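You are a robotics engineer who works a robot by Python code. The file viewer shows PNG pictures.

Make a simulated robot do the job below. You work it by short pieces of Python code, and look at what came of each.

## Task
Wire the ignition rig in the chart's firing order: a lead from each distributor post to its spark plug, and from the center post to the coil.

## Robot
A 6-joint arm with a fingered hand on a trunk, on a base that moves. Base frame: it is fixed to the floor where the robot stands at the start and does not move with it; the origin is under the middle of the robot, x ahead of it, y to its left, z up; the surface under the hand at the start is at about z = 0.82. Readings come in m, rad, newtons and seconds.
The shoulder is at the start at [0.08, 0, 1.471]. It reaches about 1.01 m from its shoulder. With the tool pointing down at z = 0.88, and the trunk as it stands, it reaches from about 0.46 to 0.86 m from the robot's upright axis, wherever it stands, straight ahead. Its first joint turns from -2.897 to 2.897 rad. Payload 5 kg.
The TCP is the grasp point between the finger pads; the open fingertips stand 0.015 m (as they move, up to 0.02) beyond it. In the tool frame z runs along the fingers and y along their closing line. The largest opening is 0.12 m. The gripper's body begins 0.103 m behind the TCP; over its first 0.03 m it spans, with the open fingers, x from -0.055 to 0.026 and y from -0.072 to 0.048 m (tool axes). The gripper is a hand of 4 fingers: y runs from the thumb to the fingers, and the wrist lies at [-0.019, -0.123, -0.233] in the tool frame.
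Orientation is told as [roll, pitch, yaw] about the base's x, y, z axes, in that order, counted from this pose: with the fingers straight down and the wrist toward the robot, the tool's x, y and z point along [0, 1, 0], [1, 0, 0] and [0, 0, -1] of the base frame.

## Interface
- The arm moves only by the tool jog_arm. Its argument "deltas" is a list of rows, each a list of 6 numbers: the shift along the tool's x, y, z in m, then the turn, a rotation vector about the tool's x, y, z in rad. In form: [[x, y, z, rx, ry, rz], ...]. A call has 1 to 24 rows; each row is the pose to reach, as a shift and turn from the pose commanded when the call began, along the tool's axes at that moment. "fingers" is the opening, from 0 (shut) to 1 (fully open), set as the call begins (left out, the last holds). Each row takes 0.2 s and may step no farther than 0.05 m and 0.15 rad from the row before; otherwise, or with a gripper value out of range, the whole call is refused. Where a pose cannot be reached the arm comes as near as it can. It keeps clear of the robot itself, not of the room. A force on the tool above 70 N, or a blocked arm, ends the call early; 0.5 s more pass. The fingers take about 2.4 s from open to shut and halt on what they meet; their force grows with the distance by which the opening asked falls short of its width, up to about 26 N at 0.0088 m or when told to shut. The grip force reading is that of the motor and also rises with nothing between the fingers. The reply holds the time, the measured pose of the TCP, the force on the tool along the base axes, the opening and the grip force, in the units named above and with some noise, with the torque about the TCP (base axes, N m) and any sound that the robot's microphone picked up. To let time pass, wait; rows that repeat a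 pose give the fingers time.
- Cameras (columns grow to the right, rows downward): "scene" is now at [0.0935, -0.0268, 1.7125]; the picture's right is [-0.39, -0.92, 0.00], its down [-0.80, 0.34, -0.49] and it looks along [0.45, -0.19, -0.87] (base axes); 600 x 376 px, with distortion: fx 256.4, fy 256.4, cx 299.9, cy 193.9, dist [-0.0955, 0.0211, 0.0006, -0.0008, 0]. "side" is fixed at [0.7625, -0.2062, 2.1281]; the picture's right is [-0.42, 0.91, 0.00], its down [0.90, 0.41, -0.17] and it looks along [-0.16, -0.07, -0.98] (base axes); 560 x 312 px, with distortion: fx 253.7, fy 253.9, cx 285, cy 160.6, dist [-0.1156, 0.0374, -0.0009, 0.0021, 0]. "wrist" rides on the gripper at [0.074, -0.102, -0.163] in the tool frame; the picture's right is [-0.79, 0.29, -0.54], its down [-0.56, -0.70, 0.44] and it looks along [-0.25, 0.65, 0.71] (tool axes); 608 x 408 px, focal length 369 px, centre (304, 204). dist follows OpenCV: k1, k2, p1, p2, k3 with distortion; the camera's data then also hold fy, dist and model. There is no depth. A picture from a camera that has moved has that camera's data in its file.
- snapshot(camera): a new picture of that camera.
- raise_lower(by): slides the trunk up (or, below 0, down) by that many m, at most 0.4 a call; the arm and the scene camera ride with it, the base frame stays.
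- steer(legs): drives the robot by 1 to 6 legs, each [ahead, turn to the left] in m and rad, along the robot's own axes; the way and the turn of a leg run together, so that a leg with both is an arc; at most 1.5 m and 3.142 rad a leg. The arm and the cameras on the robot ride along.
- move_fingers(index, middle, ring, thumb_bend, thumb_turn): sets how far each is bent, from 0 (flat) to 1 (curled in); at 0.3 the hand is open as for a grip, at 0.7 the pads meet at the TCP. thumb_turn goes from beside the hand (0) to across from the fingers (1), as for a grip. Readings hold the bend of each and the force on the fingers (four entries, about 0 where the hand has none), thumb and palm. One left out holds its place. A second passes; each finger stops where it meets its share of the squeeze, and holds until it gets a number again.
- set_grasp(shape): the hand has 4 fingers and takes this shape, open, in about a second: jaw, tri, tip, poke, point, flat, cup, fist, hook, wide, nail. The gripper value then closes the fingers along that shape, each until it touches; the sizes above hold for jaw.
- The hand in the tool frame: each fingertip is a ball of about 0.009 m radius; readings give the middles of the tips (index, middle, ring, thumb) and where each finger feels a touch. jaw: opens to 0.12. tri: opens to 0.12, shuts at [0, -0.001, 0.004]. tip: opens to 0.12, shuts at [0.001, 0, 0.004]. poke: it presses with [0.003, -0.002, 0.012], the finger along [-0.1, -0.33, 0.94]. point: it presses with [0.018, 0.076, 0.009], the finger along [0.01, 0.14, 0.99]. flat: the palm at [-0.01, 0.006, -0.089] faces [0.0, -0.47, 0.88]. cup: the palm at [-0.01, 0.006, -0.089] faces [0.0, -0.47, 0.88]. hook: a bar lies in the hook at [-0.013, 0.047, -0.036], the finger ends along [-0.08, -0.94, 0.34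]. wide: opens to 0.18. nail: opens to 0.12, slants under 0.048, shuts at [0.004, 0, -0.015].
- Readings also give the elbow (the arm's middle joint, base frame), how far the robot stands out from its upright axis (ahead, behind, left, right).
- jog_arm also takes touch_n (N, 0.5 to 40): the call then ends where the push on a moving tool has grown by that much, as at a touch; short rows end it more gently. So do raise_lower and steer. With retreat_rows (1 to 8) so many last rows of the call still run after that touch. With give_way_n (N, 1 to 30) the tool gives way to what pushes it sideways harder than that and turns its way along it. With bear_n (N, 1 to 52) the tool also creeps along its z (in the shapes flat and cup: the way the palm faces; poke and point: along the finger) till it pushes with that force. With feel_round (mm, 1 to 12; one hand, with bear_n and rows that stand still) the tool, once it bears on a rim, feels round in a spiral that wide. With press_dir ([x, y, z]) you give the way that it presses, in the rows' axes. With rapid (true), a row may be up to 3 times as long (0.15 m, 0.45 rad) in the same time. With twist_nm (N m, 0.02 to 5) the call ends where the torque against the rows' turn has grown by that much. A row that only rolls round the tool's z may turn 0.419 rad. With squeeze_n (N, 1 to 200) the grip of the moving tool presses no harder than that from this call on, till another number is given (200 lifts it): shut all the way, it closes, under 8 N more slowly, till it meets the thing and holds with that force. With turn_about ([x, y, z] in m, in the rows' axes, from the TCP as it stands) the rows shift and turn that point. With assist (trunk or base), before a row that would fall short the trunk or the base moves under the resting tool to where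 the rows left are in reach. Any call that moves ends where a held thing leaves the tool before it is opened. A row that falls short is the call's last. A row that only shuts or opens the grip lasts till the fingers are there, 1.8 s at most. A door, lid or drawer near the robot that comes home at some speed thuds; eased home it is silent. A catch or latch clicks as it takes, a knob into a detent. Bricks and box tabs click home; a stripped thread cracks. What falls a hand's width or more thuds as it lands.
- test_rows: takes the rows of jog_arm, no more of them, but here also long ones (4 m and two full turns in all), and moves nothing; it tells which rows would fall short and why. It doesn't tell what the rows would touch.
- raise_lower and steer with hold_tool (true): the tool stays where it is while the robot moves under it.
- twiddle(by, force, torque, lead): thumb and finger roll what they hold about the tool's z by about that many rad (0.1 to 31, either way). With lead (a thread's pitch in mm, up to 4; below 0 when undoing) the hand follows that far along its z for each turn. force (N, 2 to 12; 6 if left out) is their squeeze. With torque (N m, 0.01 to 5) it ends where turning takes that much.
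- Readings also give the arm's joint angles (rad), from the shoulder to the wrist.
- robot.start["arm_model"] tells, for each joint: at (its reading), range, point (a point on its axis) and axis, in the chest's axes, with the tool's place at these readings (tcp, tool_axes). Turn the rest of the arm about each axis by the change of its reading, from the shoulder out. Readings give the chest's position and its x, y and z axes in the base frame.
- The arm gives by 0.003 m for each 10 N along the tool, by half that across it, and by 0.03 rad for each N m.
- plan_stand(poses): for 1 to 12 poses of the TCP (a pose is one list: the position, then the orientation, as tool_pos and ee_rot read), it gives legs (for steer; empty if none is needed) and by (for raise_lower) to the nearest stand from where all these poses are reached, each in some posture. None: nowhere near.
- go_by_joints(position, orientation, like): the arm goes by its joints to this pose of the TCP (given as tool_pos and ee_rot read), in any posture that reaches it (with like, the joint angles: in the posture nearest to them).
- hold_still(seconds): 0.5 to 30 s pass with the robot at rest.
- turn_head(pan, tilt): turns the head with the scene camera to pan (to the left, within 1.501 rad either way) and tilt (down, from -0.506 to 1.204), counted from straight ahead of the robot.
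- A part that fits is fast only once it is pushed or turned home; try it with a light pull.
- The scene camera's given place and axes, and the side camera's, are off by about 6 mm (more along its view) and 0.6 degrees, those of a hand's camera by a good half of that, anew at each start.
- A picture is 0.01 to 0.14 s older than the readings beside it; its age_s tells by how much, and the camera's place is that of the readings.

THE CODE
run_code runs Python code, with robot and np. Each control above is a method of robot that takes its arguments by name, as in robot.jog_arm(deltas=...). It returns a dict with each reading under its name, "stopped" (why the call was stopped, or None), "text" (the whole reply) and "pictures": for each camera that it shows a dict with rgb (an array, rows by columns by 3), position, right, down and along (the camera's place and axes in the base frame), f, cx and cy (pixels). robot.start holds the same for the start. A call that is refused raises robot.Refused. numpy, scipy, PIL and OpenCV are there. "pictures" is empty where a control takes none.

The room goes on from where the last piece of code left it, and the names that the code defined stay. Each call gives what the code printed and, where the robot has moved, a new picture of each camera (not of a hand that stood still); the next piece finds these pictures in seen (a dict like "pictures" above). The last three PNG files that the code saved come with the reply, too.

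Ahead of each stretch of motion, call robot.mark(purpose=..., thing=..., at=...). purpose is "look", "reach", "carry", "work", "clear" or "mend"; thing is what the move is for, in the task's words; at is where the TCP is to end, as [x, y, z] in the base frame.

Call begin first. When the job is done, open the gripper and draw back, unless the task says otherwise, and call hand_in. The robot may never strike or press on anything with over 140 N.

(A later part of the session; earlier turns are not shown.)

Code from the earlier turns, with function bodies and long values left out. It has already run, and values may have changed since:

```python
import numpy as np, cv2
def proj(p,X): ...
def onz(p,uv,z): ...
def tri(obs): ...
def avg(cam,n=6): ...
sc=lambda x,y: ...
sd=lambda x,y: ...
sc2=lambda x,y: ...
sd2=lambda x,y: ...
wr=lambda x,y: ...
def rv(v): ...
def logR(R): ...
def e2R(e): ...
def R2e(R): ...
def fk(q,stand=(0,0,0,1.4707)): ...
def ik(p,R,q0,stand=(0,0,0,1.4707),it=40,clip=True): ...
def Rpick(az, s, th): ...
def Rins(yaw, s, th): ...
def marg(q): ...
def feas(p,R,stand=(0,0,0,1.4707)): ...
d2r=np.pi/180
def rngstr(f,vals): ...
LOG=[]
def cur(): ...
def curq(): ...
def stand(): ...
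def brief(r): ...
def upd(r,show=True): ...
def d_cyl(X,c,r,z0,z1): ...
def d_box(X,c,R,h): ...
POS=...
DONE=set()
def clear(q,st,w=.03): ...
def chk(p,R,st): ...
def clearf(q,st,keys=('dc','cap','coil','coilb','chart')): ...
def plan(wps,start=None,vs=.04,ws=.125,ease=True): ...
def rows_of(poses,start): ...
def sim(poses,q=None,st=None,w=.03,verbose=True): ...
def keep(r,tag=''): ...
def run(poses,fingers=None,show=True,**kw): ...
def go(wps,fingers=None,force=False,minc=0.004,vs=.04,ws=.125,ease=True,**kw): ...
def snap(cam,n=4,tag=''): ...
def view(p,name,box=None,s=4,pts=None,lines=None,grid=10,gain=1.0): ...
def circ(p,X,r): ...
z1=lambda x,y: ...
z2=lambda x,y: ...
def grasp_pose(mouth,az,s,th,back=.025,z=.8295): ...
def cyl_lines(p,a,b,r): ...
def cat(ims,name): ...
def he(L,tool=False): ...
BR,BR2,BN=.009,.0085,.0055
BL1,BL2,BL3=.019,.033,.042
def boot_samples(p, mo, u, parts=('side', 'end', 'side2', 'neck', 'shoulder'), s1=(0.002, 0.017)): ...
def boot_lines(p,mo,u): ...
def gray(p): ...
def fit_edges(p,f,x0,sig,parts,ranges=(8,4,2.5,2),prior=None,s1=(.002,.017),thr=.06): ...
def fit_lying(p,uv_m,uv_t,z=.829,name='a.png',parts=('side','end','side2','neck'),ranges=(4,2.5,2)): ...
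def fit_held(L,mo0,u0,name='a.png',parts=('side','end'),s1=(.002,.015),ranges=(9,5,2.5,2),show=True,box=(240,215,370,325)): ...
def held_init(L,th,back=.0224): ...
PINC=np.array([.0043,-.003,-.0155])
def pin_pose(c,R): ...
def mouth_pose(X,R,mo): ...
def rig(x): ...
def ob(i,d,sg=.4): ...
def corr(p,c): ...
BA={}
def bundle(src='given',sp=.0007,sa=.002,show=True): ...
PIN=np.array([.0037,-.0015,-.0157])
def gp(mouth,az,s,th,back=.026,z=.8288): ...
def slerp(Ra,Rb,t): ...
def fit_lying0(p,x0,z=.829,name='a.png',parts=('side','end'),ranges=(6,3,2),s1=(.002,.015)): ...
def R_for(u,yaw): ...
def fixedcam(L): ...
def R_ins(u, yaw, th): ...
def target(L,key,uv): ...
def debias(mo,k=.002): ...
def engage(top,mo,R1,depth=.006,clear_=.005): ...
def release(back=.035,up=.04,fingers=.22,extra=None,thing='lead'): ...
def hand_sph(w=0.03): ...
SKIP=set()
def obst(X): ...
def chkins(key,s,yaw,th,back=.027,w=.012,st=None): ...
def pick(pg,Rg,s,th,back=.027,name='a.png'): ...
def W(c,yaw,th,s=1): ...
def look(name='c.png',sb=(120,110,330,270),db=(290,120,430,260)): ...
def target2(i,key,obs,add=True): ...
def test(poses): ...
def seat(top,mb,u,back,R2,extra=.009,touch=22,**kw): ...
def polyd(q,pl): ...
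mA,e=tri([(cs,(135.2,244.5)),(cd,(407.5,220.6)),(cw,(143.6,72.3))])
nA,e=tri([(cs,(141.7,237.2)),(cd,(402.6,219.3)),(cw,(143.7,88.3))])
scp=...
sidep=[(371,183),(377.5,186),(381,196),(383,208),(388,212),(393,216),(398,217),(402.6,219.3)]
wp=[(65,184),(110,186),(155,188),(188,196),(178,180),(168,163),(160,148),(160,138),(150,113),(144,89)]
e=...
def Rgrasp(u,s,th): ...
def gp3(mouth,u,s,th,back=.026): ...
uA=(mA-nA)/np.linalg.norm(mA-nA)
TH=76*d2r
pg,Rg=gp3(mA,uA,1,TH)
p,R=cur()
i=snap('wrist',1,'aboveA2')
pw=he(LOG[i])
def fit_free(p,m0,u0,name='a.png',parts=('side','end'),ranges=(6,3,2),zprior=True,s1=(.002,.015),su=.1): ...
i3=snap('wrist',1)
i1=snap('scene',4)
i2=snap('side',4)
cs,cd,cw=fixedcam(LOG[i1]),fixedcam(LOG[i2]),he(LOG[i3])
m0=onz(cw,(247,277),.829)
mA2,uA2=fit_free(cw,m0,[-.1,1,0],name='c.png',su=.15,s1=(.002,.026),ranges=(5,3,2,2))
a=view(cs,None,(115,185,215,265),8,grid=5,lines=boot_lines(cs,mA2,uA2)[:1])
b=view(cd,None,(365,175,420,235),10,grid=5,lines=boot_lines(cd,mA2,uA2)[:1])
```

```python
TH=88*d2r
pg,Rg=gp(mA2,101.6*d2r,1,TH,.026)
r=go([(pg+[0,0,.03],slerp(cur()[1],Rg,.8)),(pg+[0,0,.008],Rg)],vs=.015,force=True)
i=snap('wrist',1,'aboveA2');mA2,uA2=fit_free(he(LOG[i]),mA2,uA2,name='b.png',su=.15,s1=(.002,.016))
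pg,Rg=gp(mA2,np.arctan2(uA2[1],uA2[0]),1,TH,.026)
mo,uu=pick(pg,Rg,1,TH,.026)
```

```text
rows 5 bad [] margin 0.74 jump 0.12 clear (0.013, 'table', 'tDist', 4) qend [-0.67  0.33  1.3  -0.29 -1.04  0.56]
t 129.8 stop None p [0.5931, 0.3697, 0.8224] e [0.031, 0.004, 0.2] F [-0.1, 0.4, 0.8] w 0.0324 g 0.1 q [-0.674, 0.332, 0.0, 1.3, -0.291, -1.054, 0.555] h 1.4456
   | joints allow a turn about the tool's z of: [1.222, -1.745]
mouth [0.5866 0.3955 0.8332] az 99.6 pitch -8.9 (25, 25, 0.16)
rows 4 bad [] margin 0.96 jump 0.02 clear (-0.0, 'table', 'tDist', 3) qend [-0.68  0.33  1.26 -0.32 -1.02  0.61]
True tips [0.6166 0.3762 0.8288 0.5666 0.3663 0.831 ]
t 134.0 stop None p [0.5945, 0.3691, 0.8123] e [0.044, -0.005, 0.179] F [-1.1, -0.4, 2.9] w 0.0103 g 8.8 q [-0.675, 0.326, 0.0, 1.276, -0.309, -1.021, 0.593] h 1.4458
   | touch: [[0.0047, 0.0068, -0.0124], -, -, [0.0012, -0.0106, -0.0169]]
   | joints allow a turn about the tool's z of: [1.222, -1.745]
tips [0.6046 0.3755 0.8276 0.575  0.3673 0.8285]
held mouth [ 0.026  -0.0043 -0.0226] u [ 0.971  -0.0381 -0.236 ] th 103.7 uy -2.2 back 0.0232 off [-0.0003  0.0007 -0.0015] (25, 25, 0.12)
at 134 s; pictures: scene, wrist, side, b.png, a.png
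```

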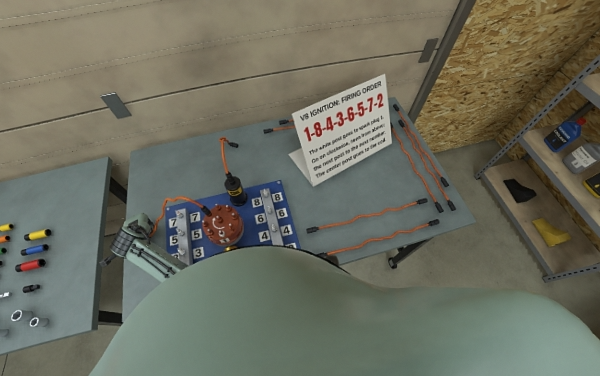

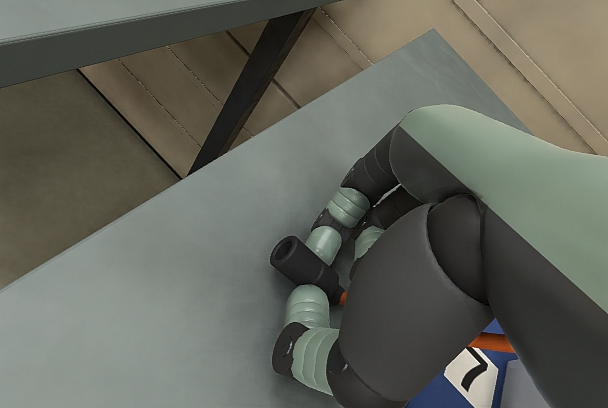

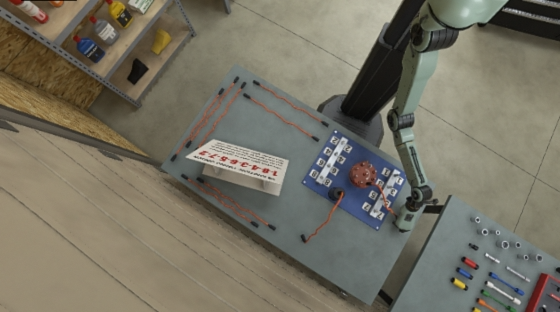

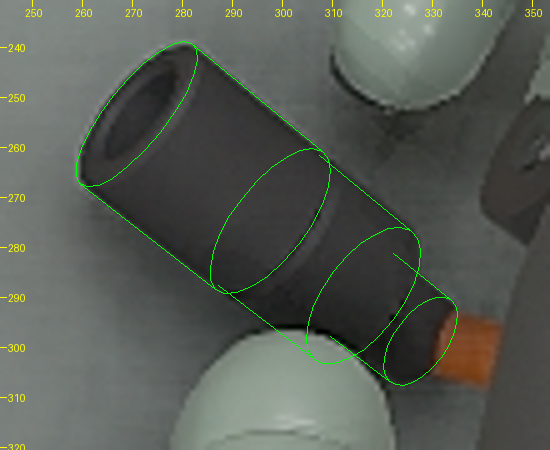

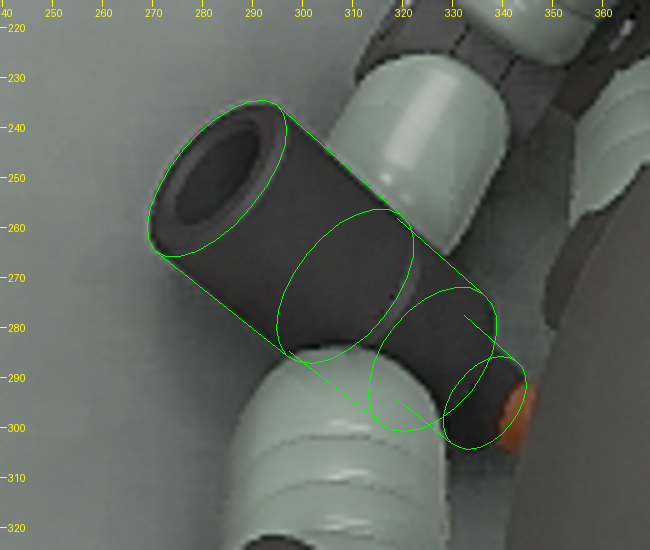

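```python
p,R=cur();tg=np.array(POS['p3']);R1=Rins(10*d2r,1,82*d2r);mb=debias(mo,.0015)
robot.mark(purpose='carry',thing='boot back to spark plug 3',at=(tg+[0,0,.006]-R1@PINC).tolist())
r=go([(p+[0,0,.02],R),W((.585,.365,.90),10,15),W((.52,.33,.955),10,60),mouth_pose(tg+[0,.025,.025],R1,mb),mouth_pose(tg+[0,0,.012],R1,mb)],fingers=0,squeeze_n=12,vs=.035)
i=snap('wrist',1,'aboveP3');mo,uu,b=fit_held(LOG[i],mo,uu);iC=i
pw=he(LOG[i]);view(pw,'b.png',(120,60,420,408),3,grid=20,gain=1.2,pts={k:proj(pw,v)[0] for k,v in BA['he']['P'].items()})
look()
```

```text
rows 15 bad [] margin 0.2 jump 0.13 clear (0.024, 'table', 'tDist', 0) qend [-1.05  0.26  1.22 -1.44 -1.78  0.2 ]
t 137.7 stop None p [0.4779, 0.2082, 0.9444] e [-1.432, 0.003, 0.177] F [0.2, -0.8, -0.5] w 0.0089 g 12.2 q [-1.049, 0.253, 0.0, 1.237, -1.438, -1.78, 0.187] h 1.446
   | touch: [[0.0044, 0.0052, -0.0152], -, -, [0.0033, -0.0117, -0.0177]]
   | joints allow a turn about the tool's z of: [0.698, -1.222]
held mouth [ 0.0252 -0.0047 -0.0219] u [ 0.9508 -0.0947 -0.2951] th 107.2 uy -5.4 back 0.0223 off [ 0.0001  0.0007 -0.    ] (25, 25, 0.15)
at 138 s; pictures: scene, wrist, side, a.png, b.png, c.png
```

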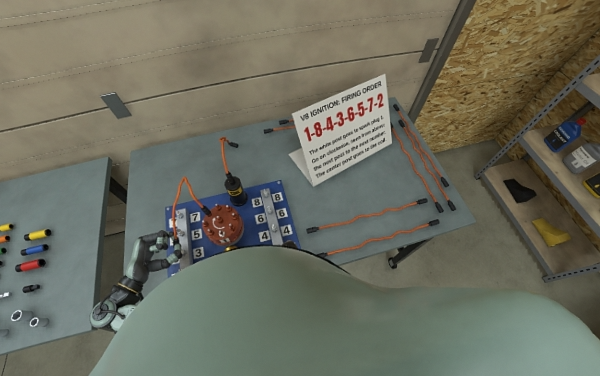

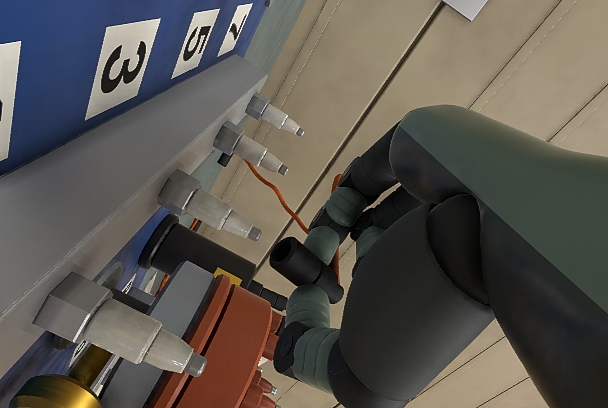

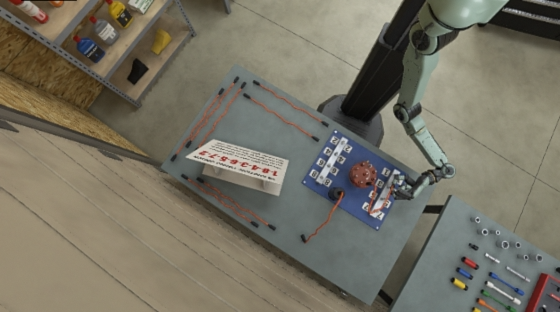

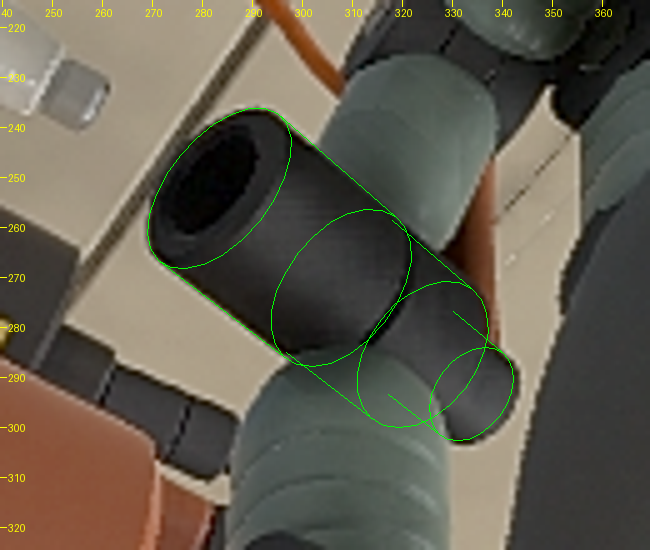

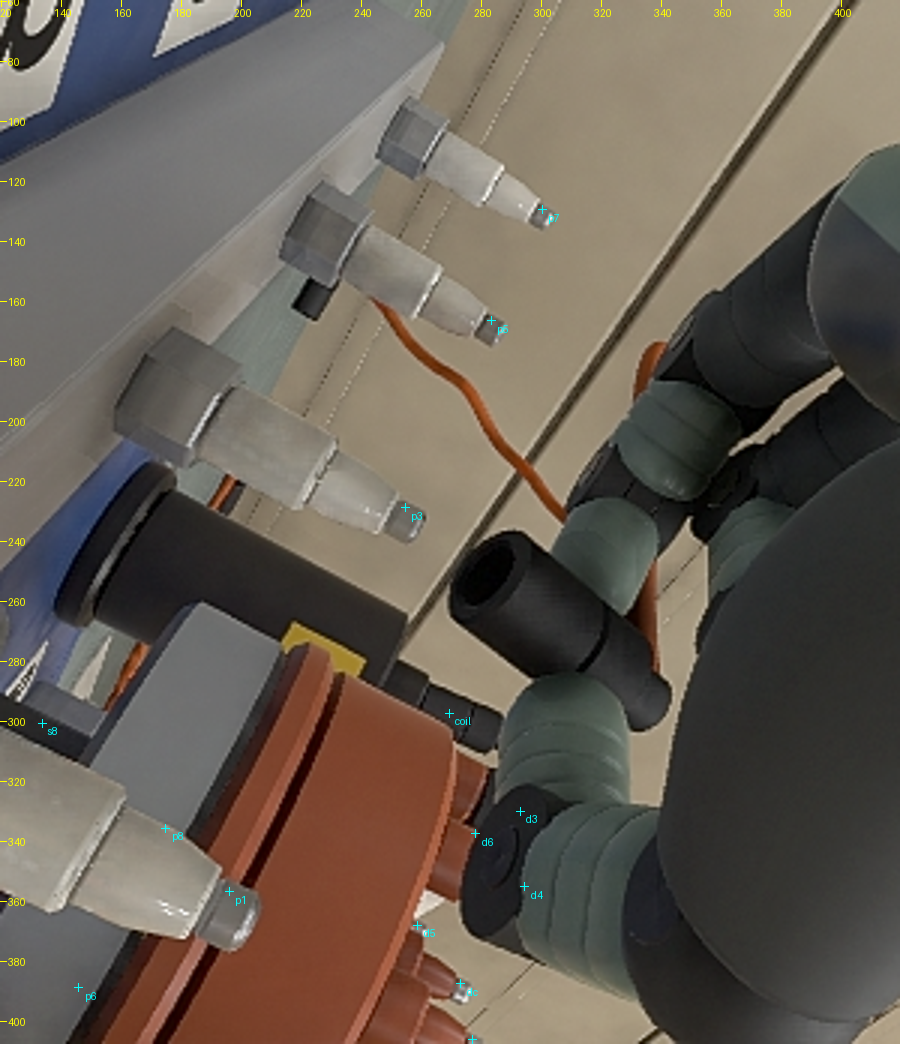

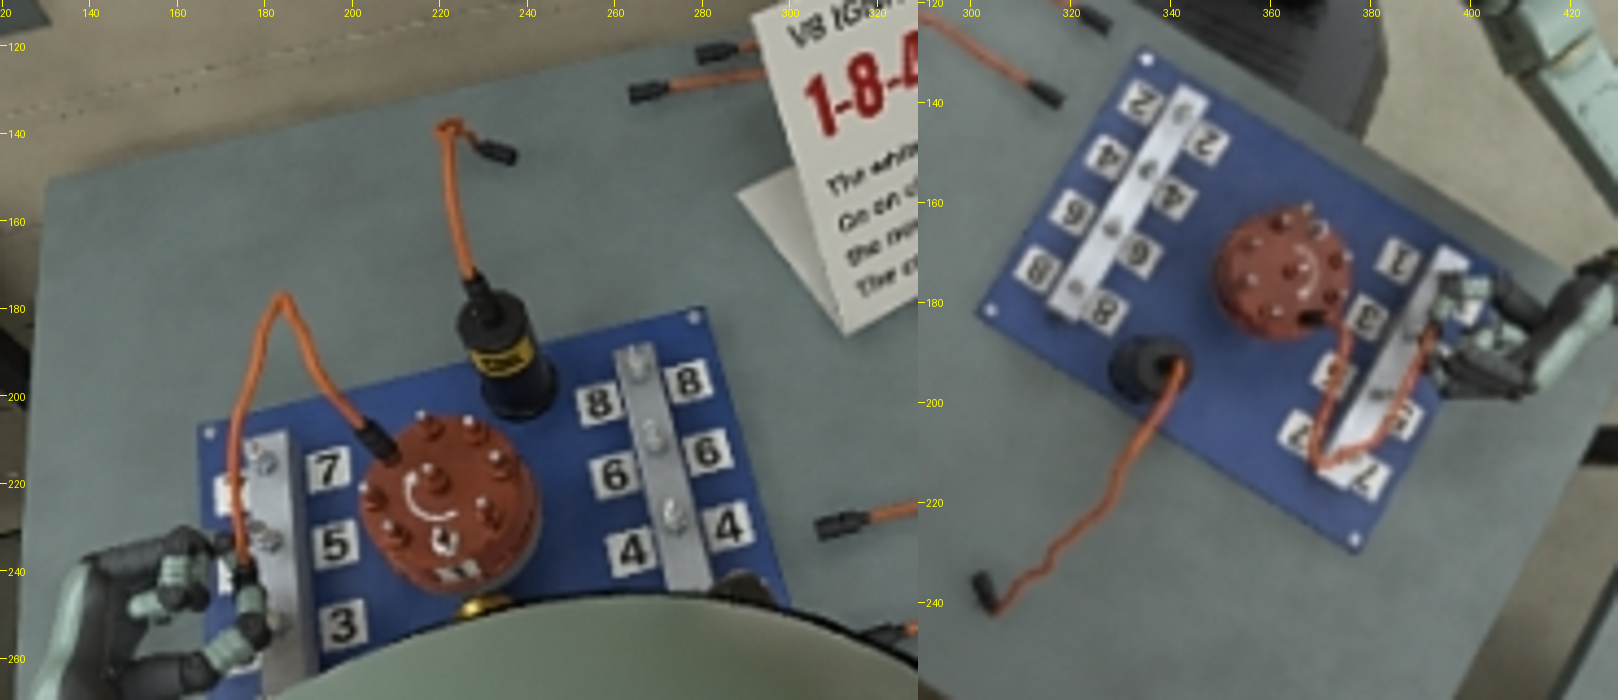

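```python
top=target2(iC,'p3',{'p7':(300.6,131.3),'p5':(282.7,169.3),'p3':(254.4,233.4),'p1':(196,364)})
mb=debias(mo,.0015);R1=Rins(10*d2r,1,82*d2r);R2=Rins(10*d2r,1,79*d2r);SKIP.add('p3')
robot.mark(purpose='work',thing='boot onto spark plug 3',at=(top+[0,0,.006]-R2@PINC).tolist())
r=engage(top,mb,R1)
i=snap('wrist',1,'engage');a=view(LOG[i]['p'],None,(225,205,355,315),5,gain=1.4)
if not r['stopped']:
    r=seat(top,mb,uu,.0223,R2,extra=.008,fingers=0,squeeze_n=16)
    i=snap('wrist',1,'seat');b=view(LOG[i]['p'],None,(225,205,355,315),5,gain=1.4);cat([a,b],'a.png')
else: a.save('a.png')
```

```text
pnp res 0.5 shift [-0.0015 -0.0012  0.001 ]
rows 5 bad [] margin 0.23 jump 0.03 clear (0.01, 'p1', 'tProx', 4) qend [-1.05  0.27  1.15 -1.43 -1.77  0.26]
t 139.2 stop None p [0.479, 0.2093, 0.9241] e [-1.433, 0.003, 0.169] F [-0.3, 0.1, 2.1] w 0.0089 g 11.9 q [-1.044, 0.276, 0.0, 1.148, -1.424, -1.775, 0.257] h 1.4461
   | touch: [[0.0051, 0.0047, -0.0153], -, -, [0.0021, -0.011, -0.0174]]
   | joints allow a turn about the tool's z of: [0.698, -1.396]
rows 8 bad [] margin 0.23 jump 0.01 clear (0.004, 'p1', 'tProx', 7) qend [-1.06  0.29  1.11 -1.38 -1.77  0.32]
t 141.2 stop None p [0.4768, 0.2193, 0.911] e [-1.376, -0.008, 0.173] F [1.7, -1.5, 11.6] w 0.0076 g 16.3 q [-1.056, 0.286, 0.0, 1.124, -1.381, -1.768, 0.321] h 1.4455
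   | touch: [[0.0078, 0.006, -0.0152], -, -, [-0.0001, -0.0096, -0.0167]]
   | joints allow a turn about the tool's z of: [0.698, -1.571]
   | heard: snap
at 141 s; pictures: scene, wrist, side, a.png
```

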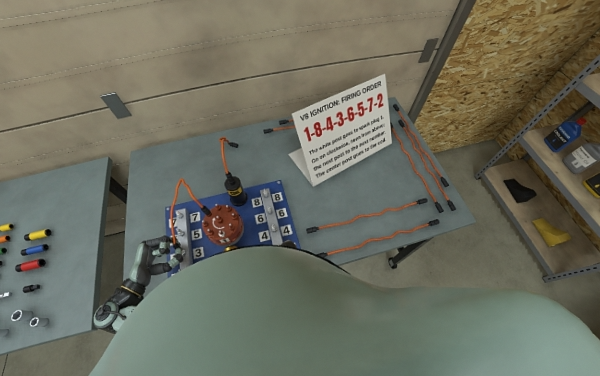

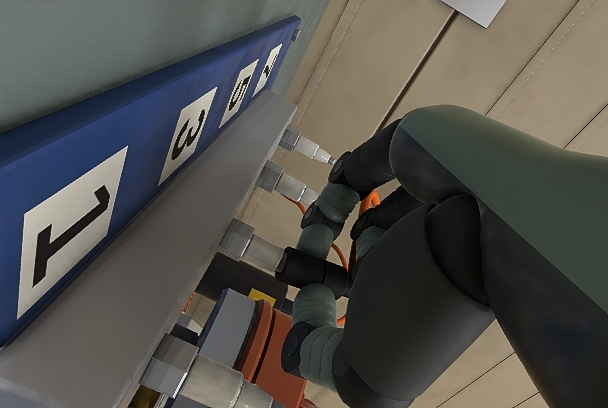

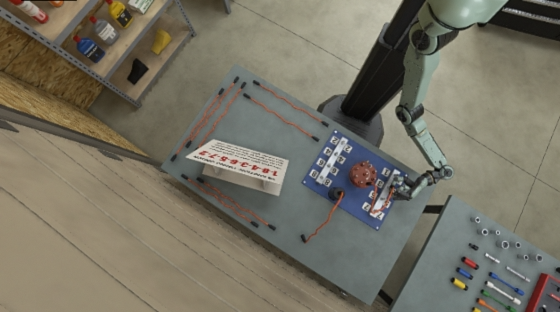

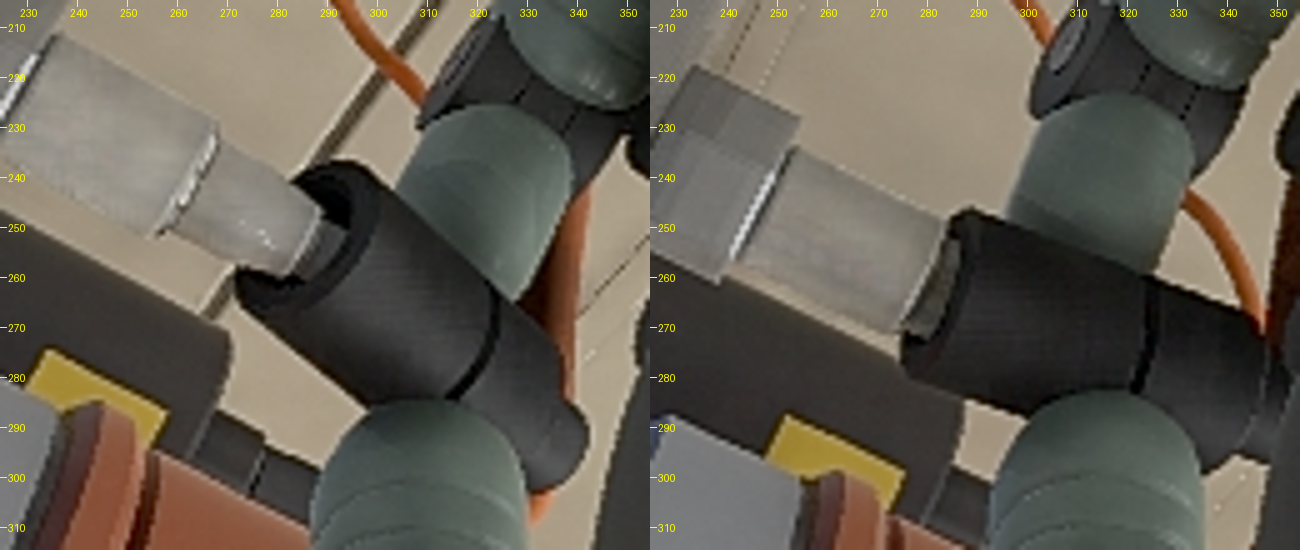

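```python
DONE.add('p3');SKIP.discard('p3')
p,R=cur();b=-R[:,2]*[1,1,0];b/=np.linalg.norm(b)
robot.mark(purpose='clear',thing='lead 3 on spark plug 3',at=(p+.07*b+[0,0,.10]).tolist())
poses=[(p+[0,0,.002],R),(p+[0,0,.004],R),(p+.006*b+[0,0,.006],R)]
poses+=plan([(p+.05*b+[0,0,.015],R),W((.46,.31,1.0),22,76),W((.46,.30,1.09),38,68)],start=poses[-1],vs=.035);sim(poses)
r=run(poses,fingers=.22)
i1,i2=look()
iH=[i for i,L in enumerate(LOG) if L['tag']=='aboveCoil'][-1]
xh=fit_lying(he(LOG[iH]),(115,355),(98,386),name='a.png')
cd=fixedcam(LOG[i2]);cs=fixedcam(LOG[0])
for nm,a,b in (('I',sc(560,265),sc(597,260)),('H',sc(498,301),sc(537,295))):print(nm,onz(cs,a,.829),onz(cs,b,.829))
for nm,a,b in (('I',sd(433,706),sd(405,688)),('H',sd(501,716),sd(473,699))):print(nm,onz(cd,a,.829),onz(cd,b,.829))
for nm,(a,b) in {'chartTL':((608,238),(520,531)),'chartTR':((974,79),(143,431)),'chartBL':((694,519),(556,440)),'chartBR':((1000,348),(254,356)),'footL':((596,393),(516,584))}.items():
    print(nm,*tri([(cs,sc(*a)),(cd,sd(*b))]))
```

```text
rows 11 bad [] margin 0.19 jump 0.2 clear (0.001, 'p1', 'tProx', 0) qend [-1.16  0.16  1.96 -1.21 -1.57 -0.34]
t 143.9 stop None p [0.4683, 0.2879, 1.0841] e [-1.184, 0.006, 0.671] F [0.2, 0.4, -0.6] w 0.0276 g 0.1 q [-1.159, 0.15, 0.0, 1.963, -1.208, -1.571, -0.337] h 1.4454
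   | joints allow a turn about the tool's z of: [1.396, -0.873]
mouth [ 0.9004 -0.199 ] az 83.3 (39, 39, 0.18)
I [ 0.925  -0.2831  0.829 ] [ 0.9151 -0.3259  0.829 ]
H [ 0.9011 -0.1979  0.829 ] [ 0.8917 -0.242   0.829 ]
I [ 0.9187 -0.2824  0.829 ] [ 0.9135 -0.3239  0.829 ]
H [ 0.894  -0.1999  0.829 ] [ 0.8897 -0.2406  0.829 ]
chartTL [ 0.6924 -0.2587  1.0903] [0.0030728290459699453, 0.0030728290459699757]
chartTR [ 0.7636 -0.6714  1.0833] [0.00023503827862033887, 0.00023503827862039896]
chartBL [ 0.5477 -0.2814  0.8332] [0.0008890587757710193, 0.0008890587757710983]
chartBR [ 0.6127 -0.691   0.833 ] [0.0022154918824823138, 0.0022154918824823086]
footL [ 0.7366 -0.2519  0.8258] [3.480869577741472e-05, 3.480869577743846e-05]
at 144 s; pictures: scene, wrist, side, c.png, a.png
```

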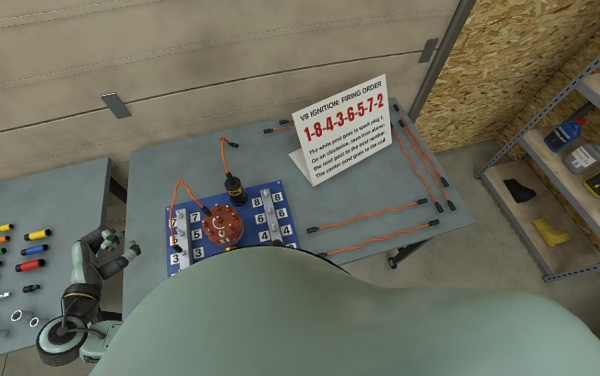

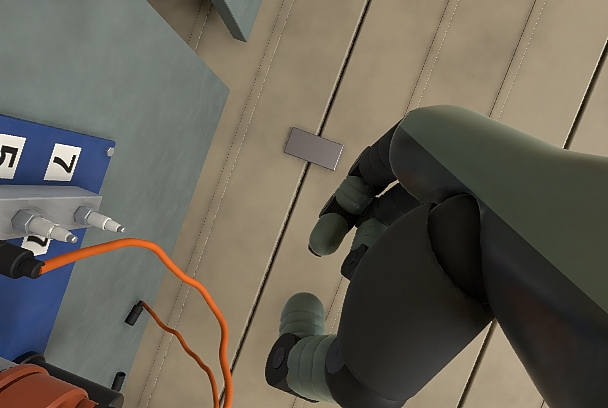

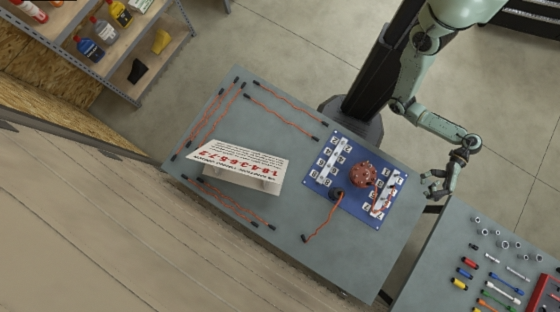

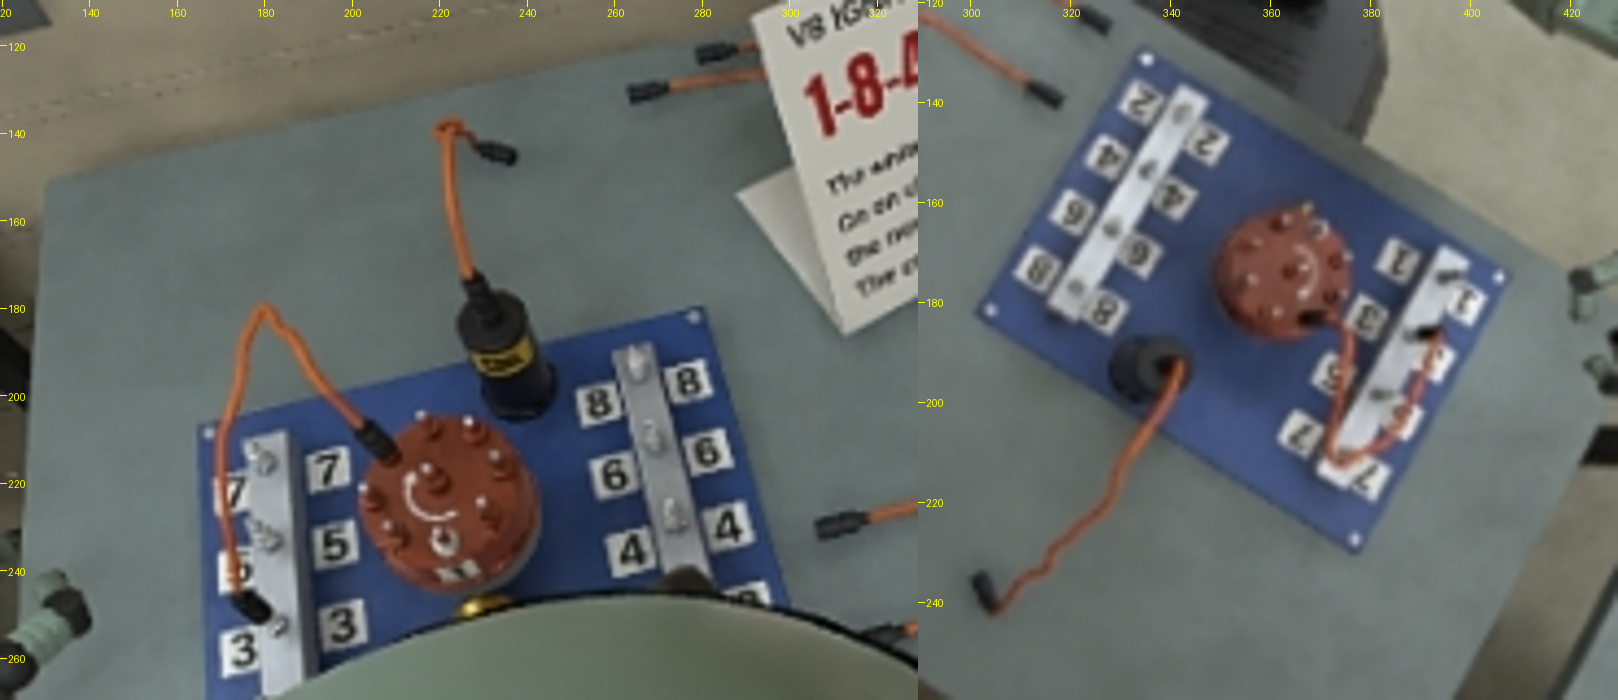

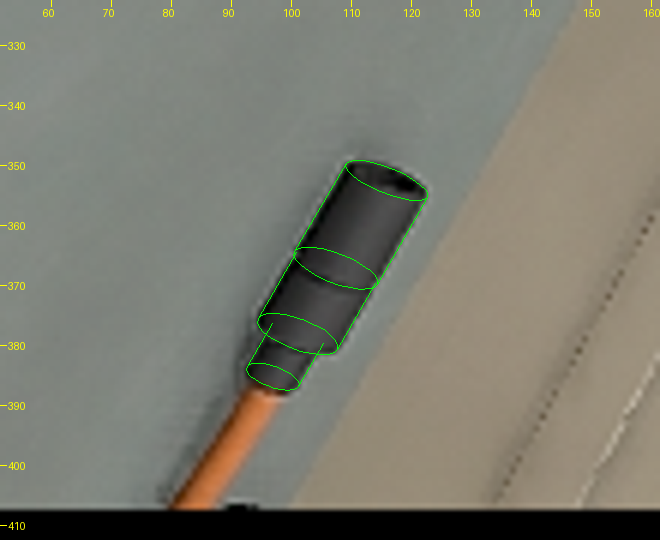

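```python
xh=np.array([.8995,-.199,83*d2r]);xi=np.array([.9215,-.283,80*d2r])
def clearall(q,st,w=.03):
    p,R,pts,_=fk(q,st);H=hand_sph(w)
    X=np.vstack([p+H[:,:3]@R.T,[pts[4]+(pts[3]-pts[4])*t for t in np.linspace(.15,1,8)],[pts[2]],[pts[2]+(pts[1]-pts[2])*t for t in(.25,.5,.75)]]);rad=np.r_[H[:,3],[.045]*8,.058,[.06]*3]
    o=obst(X);return {k:round(float((o[k]-rad).min()),3) for k in ('chart','coil','d7','p8','door')}
for nm,x in (('H',xh),('I',xi)):
  for bx in (0,.1):
    for h in (1.42,1.37,1.32,1.27):
        st=(bx,0,0,h);out=[]
        for th in (80,90,100,110,120):
            q=feas(*gp(x,x[2],1,th*d2r),st)
            if q is not None:
                c=clearall(q,st);out.append((th,round(q[2],2).item(),c['chart'],c['coil'],c['d7']))
        print(nm,bx,h,out)
cd=fixedcam(LOG[1])
for uv in [(765,235),(810,277),(845,265),(672,240),(700,205),(745,180),(787,180)]: print(uv,[onz(cd,sd(*uv),z)[:2] for z in (.2,.3,.4)])
```

```text
H 0 1.42 []
H 0 1.37 []
H 0 1.32 []
H 0 1.27 []
H 0.1 1.42 [(80, 0.23, -0.028, 0.175, 0.225), (90, 0.57, 0.007, 0.134, 0.165), (100, 0.67, 0.039, 0.106, 0.14), (110, 0.7, 0.073, 0.081, 0.124), (120, 0.66, 0.106, 0.058, 0.115)]
H 0.1 1.37 [(80, 0.71, -0.02, 0.139, 0.14), (90, 0.83, 0.011, 0.113, 0.114), (100, 0.9, 0.042, 0.089, 0.094), (110, 0.92, 0.074, 0.064, 0.076), (120, 0.9, 0.107, 0.039, 0.063)]
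H 0.1 1.32 [(80, 0.91, -0.015, 0.13, 0.109), (90, 1.0, 0.014, 0.106, 0.088), (100, 1.05, 0.045, 0.082, 0.068), (110, 1.07, 0.074, 0.058, 0.05), (120, 1.06, 0.107, 0.033, 0.033)]
H 0.1 1.27 [(80, 1.04, -0.009, 0.13, 0.096), (90, 1.12, 0.017, 0.106, 0.076), (100, 1.17, 0.046, 0.082, 0.056), (110, 1.19, 0.074, 0.058, 0.038), (120, 1.18, 0.107, 0.033, 0.021)]
I 0 1.42 []
I 0 1.37 []
I 0 1.32 []
I 0 1.27 []
I 0.1 1.42 []
I 0.1 1.37 [(100, 0.27, -0.02, 0.166, 0.208), (110, 0.44, 0.014, 0.13, 0.167), (120, 0.43, 0.045, 0.106, 0.152)]
I 0.1 1.32 [(90, 0.55, -0.037, 0.162, 0.167), (100, 0.68, -0.012, 0.136, 0.136), (110, 0.73, 0.02, 0.109, 0.112), (120, 0.74, 0.051, 0.083, 0.094)]
I 0.1 1.27 [(80, 0.6, -0.043, 0.162, 0.16), (90, 0.76, -0.033, 0.14, 0.136), (100, 0.85, -0.006, 0.122, 0.112), (110, 0.89, 0.024, 0.104, 0.09), (120, 0.9, 0.055, 0.08, 0.07)]
(765, 235) [array([-0.1158, -0.1101]), array([-0.0701, -0.1151]), array([-0.0244, -0.1201])]
(810, 277) [array([-0.072 ,  0.0058]), array([-0.0286, -0.0052]), array([ 0.0148, -0.0163])]
(845, 265) [array([-0.126 ,  0.0612]), array([-0.0799,  0.0473]), array([-0.0337,  0.0334])]
(672, 240) [array([-0.0261, -0.2764]), array([ 0.0149, -0.2728]), array([ 0.0559, -0.2692])]
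(700, 205) [array([-0.1192, -0.2543]), array([-0.0734, -0.2519]), array([-0.0276, -0.2494])]
(745, 180) [array([-0.2089, -0.1919]), array([-0.1584, -0.1927]), array([-0.1079, -0.1934])]
(787, 180) [array([-0.246 , -0.1136]), array([-0.1936, -0.1184]), array([-0.1412, -0.1233])]
at 144 s; pictures: none, as the robot has not moved
```

```python
cs=fixedcam(LOG[i1]);cd=fixedcam(LOG[i2])
xc=fit_lying(cs,(306.5,231.5),(318,229.3),name='a.png',parts=('side','end','side2'),ranges=(2,1.5))
print(onz(cd,(318.7,140),.829),onz(cd,(312,136.3),.829))
for yaw in (100,110,120):
    for th in (62,70,78): print('p6',yaw,th,chkins('p6',1,yaw,th,.024))
for yaw in (-55,-45,-35,-20):
    for th in (50,60): print('d6',yaw,th,chkins('d6',-1,yaw,th))
```

```text
mouth [ 0.3909 -0.1814] az 80.4 (35, 35, 0.07)
[ 0.3853 -0.181   0.829 ] [ 0.3817 -0.2212  0.829 ]
p6 100 62 (array([ 0.73, -0.07,  1.76,  1.19, -1.65, -2.74]), 0.26, (0.027, 'p4', 'iMCP'))
p6 100 70 (array([ 0.77, -0.09,  1.7 ,  1.3 , -1.63, -2.9 ]), 0.1, (0.018, 'p4', 'iMCP'))
p6 100 78 (array([ 0.8 , -0.1 ,  1.63, -1.74,  1.62,  0.07]), 0.39, (0.01, 'p4', 'iMCP'))
p6 110 62 (array([ 0.73,  0.02,  1.66,  1.2 , -1.81, -2.81]), 0.19, (0.027, 'p4', 'iPIP'))
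p6 110 70 (array([ 0.77,  0.01,  1.6 ,  1.29, -1.79, -2.95]), 0.05, (0.018, 'p4', 'iMCP'))
p6 110 78 (array([ 0.8 ,  0.  ,  1.52, -1.75,  1.79,  0.04]), 0.22, (0.01, 'p4', 'iMCP'))
p6 120 62 (array([ 0.72,  0.11,  1.55,  1.19, -1.95, -2.89]), 0.05, (0.018, 'p4', 'iPIP'))
p6 120 70 (array([ 0.75,  0.11,  1.48, -1.86,  1.94,  0.12]), 0.07, (0.014, 'p4', 'iPIP'))
p6 120 78 (array([ 0.78,  0.11,  1.39, -1.78,  1.94, -0.01]), 0.07, (0.01, 'p4', 'iPIP'))
d6 -55 50 (array([-0.27, -0.33,  2.22, -0.46, -0.95,  1.62]), 0.35, (-0.0, 'd3', 'tDist'))
d6 -55 60 (array([-0.24, -0.39,  2.16, -0.5 , -0.7 ,  1.78]), 0.41, (-0.005, 'd7', 'ringT'))
d6 -45 50 (array([-0.11, -0.34,  2.22, -0.11, -0.86,  1.23]), 0.34, (0.003, 'd5', 'midK'))
d6 -45 60 (array([-0.05, -0.39,  2.16,  0.02, -0.61,  1.21]), 0.41, (-0.004, 'd7', 'ringT'))
d6 -35 50 (array([ 0.05, -0.31,  2.21,  0.25, -0.89,  0.82]), 0.36, (0.001, 'dc', 'tIP'))
d6 -35 60 (array([ 0.11, -0.35,  2.13,  0.51, -0.71,  0.69]), 0.43, (-0.003, 'd5', 'midK'))
d6 -20 50 (array([ 0.22, -0.23,  2.14,  0.64, -1.09,  0.39]), 0.43, (-0.001, 'dc', 'tIP'))
d6 -20 60 (array([ 0.28, -0.25,  2.05,  0.88, -1.01,  0.28]), 0.51, (-0.003, 'dc', 'tIP'))
at 144 s; pictures: a.png
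```

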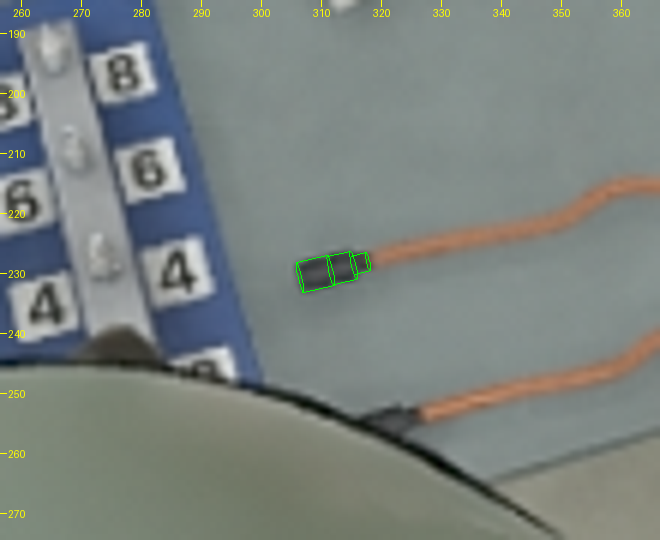

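```python
for yaw in (120,128,135,142):
    for th in (60,68,75): print('d6',yaw,th,chkins('d6',1,yaw,th))
print(chk(*gp(xc,xc[2],1,66*d2r,.027),stand()))
```

```text
d6 120 60 (array([ 0.33,  0.01,  1.92,  1.19, -1.72, -2.47]), 0.29, (0.0, 'd3', 'iDist'))
d6 120 68 (array([ 0.37, -0.02,  1.89,  1.28, -1.66, -2.62]), 0.35, (0.0, 'd3', 'iDist'))
d6 120 75 (array([ 0.39, -0.05,  1.84,  1.37, -1.62, -2.77]), 0.24, (0.001, 'd3', 'iDist'))
d6 128 60 (array([ 0.34,  0.08,  1.84,  1.22, -1.84, -2.53]), 0.17, (0.004, 'd3', 'iDist'))
d6 128 68 (array([ 0.37,  0.05,  1.8 ,  1.31, -1.79, -2.67]), 0.22, (0.004, 'd3', 'iDist'))
d6 128 75 (array([ 0.4 ,  0.03,  1.75,  1.4 , -1.76, -2.8 ]), 0.2, (0.004, 'dc', 'iMid'))
d6 135 60 (array([ 0.33,  0.15,  1.76,  1.25, -1.94, -2.59]), 0.07, (0.004, 'dc', 'iDIP'))
d6 135 68 (array([ 0.37,  0.12,  1.72,  1.33, -1.89, -2.71]), 0.11, (0.002, 'dc', 'iDIP'))
d6 135 75 (array([ 0.39,  0.1 ,  1.67,  1.41, -1.87, -2.83]), 0.14, (0.0, 'dc', 'iMid'))
d6 142 60 None
d6 142 68 (array([ 0.35,  0.18,  1.63,  1.34, -1.99, -2.76]), 0.01, (-0.001, 'dc', 'iDIP'))
d6 142 75 (array([ 0.38,  0.17,  1.58,  1.42, -1.97, -2.87]), 0.03, (-0.002, 'dc', 'iDIP'))
(array([ 1.05, -0.1 ,  1.73,  0.74, -1.49, -0.75]), np.float64(0.52), (0.004, 'table', 'tDist'))
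at 144 s; pictures: none, as the robot has not moved
```

```python
def tgo(wps,**kw):
    poses=plan(wps,vs=kw.get('vs',.04),ws=kw.get('ws',.125))
    sub=poses[::max(1,int(np.ceil(len(poses)/23)))]+[poses[-1]]
    t=robot.test_rows(deltas=rows_of(sub[:24],cur()))['text'].split('\n')[0]
    if 'every row' not in t: print(t);sim(poses);raise RuntimeError('not run')
    return go(wps,**kw)
TH=66*d2r;pg,Rg=gp(xc,xc[2],1,TH,.027)
robot.mark(purpose='reach',thing='lead for spark plug 6',at=pg.tolist())
r=tgo([W((.52,.20,1.14),48,58),W((.55,0,1.15),50,48),W((.48,-.19,1.03),20,15),(pg+[.015,0,.11],slerp(Rg,Rins(20*d2r,1,15*d2r),.15)),(pg+[0,0,.04],Rg)],fingers=.27,vs=.045,ws=.14)
i=snap('wrist',1,'aboveC');pw=he(LOG[i]);xc=fit_lying0(pw,xc,ranges=(10,5,2))
```

```text
rows 23 bad [] margin 0.05 jump 0.18 clear (0.044, 'table', 'tDist', 22) qend [ 1.05 -0.1   1.84  0.74 -1.57 -0.68]
t 148.9 stop None p [0.3898, -0.204, 0.8529] e [0.417, 0.002, -0.169] F [0.1, -0.6, 0.2] w 0.0329 g 0.1 q [1.049, -0.099, 0.0, 1.847, 0.735, -1.567, -0.672] h 1.4454
   | joints allow a turn about the tool's z of: [1.745, -1.047]
mouth [ 0.388  -0.1826] az 81.3 (24, 25, 0.23)
at 149 s; pictures: scene, wrist, side, a.png
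```

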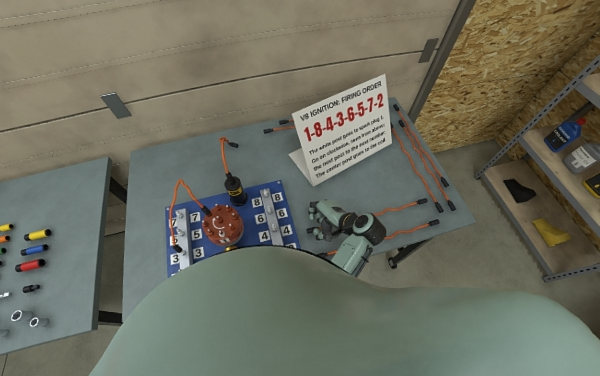

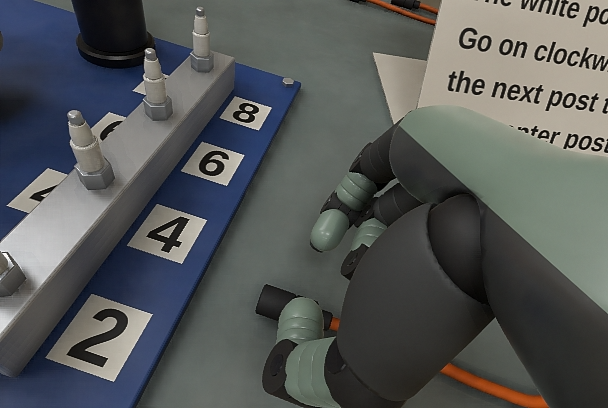

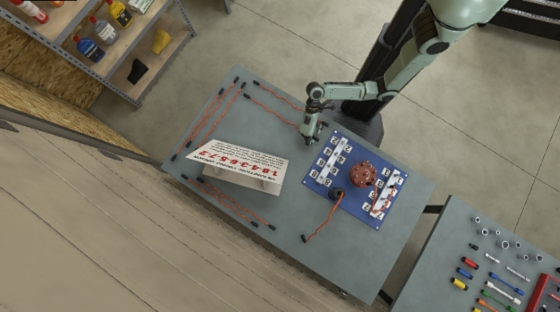

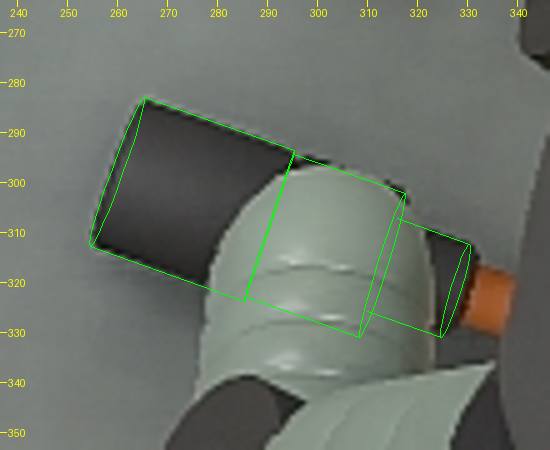

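```python
iV=i
pg,Rg=gp(xc,xc[2],1,TH,.027)
mo,uu=pick(pg,Rg,1,TH,.027)
cat([view(LOG[iV]['p'],None,(55,100,105,150),7,grid=5),view(LOG[iV]['p'],None,(130,35,180,85),7,grid=5),view(LOG[iV]['p'],None,(180,0,230,50),7,grid=5),view(LOG[iV]['p'],None,(265,60,315,110),7,grid=5)],'b.png')
```

```text
rows 3 bad [] margin 0.46 jump 0.04 clear (0.011, 'table', 'tDist', 2) qend [ 1.06 -0.09  1.74  0.74 -1.52 -0.76]
rows 4 bad [] margin 0.5 jump 0.01 clear (-0.001, 'table', 'tDist', 3) qend [ 1.06 -0.09  1.71  0.74 -1.49 -0.78]
True tips [ 0.4106 -0.2142  0.8307  0.36   -0.2068  0.8323]
t 151.9 stop None p [0.3854, -0.2071, 0.816] e [0.417, 0.0, -0.151] F [-0.5, 0.5, 2.5] w 0.0206 g 0.0 q [1.061, -0.091, 0.0, 1.726, 0.74, -1.504, -0.768] h 1.4454
   | touch: [-, -, -, [-0.0024, -0.0219, -0.007]]
   | joints allow a turn about the tool's z of: [2.094, -1.047]
tips [ 0.4019 -0.2114  0.8302  0.3642 -0.2077  0.8318]
held mouth [ 0.0269 -0.0006 -0.0015] u [0.8898 0.0308 0.4553] th 62.9 uy 1.8 back 0.0269 off [-0.0006  0.0005  0.0011] (25, 25, 0.1)
at 152 s; pictures: scene, wrist, side, a.png, b.png
```

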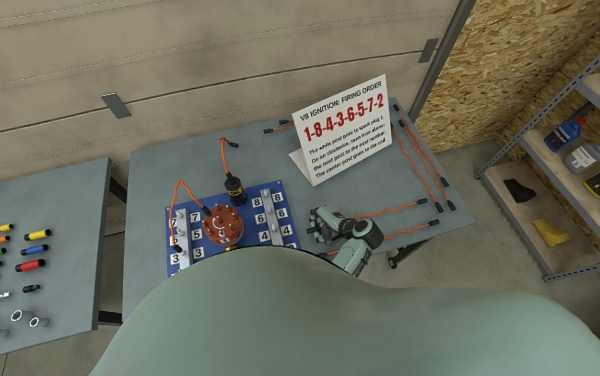

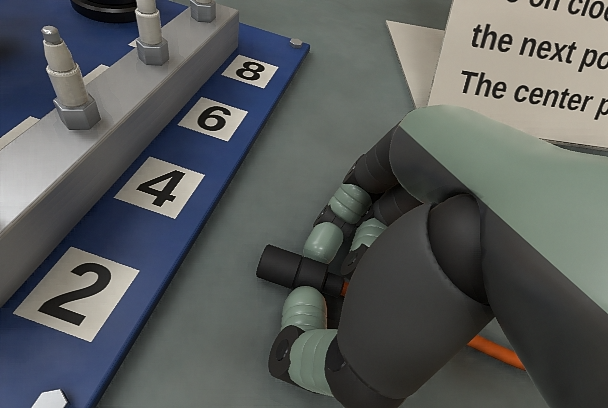

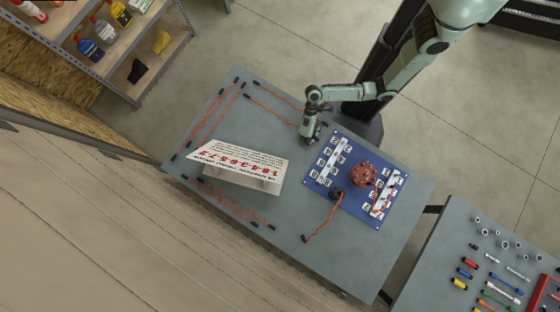

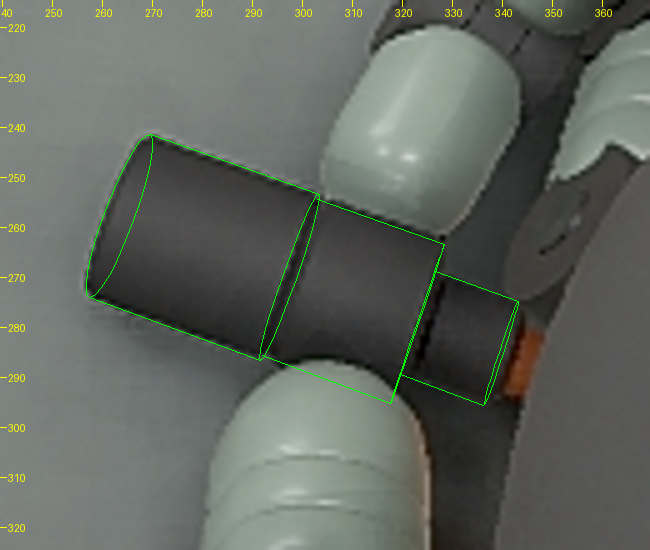

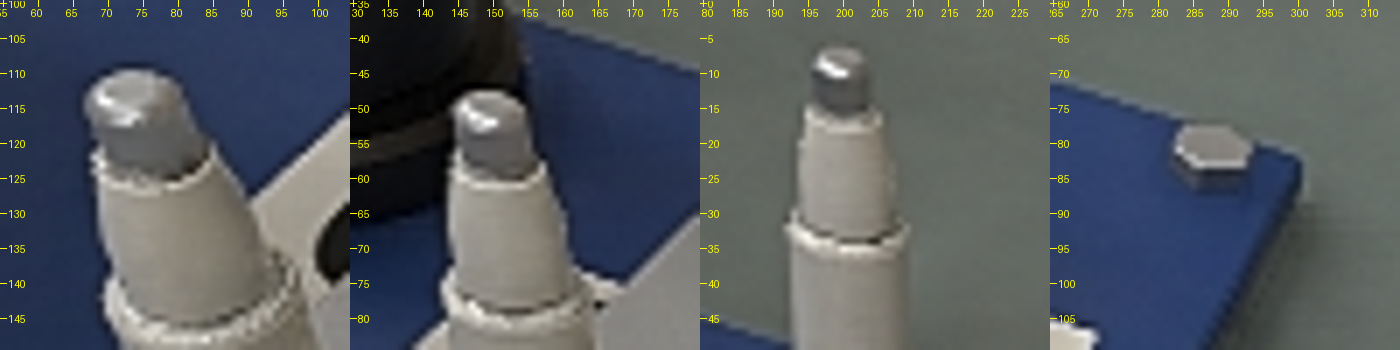

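```python
p,R=cur()
r=upd(robot.jog_arm(deltas=[[0]*6]*3,fingers=0,squeeze_n=12))
print(r['fingertips'],r['finger forces'],r['bend'])
i=snap('wrist',1,'picked');mo,uu,b=fit_held(LOG[i],mo,uu)
```

```text
t 153.2 stop None p [0.3858, -0.2072, 0.8158] e [0.417, -0.002, -0.151] F [0.6, -0.6, 0.6] w 0.0101 g 5.6 q [1.061, -0.091, 0.0, 1.726, 0.74, -1.504, -0.768] h 1.4455
   | mean force: [-0.19, -0.12, 1.3]
   | touch: [[0.0041, 0.0055, -0.0148], -, -, [0.0027, -0.0103, -0.0142]]
   | joints allow a turn about the tool's z of: [2.094, -1.047]
[[0.005, 0.0131, -0.0143], [-0.0111, -0.0039, -0.0655], [-0.0341, -0.0079, -0.0746], [0.0032, -0.0192, -0.0168]] [5.1, 0.1, 0.1, 0.0, 6.3, 0.1] [0.74, 0.99, 1.0, 0.48, 1.0]
held mouth [ 0.0265 -0.0036 -0.0007] u [ 0.8844 -0.0269  0.466 ] th 62.2 uy -1.5 back 0.0268 off [-0.0012  0.0002  0.0024] (25, 25, 0.07)
at 153 s; pictures: scene, wrist, side, a.png
```

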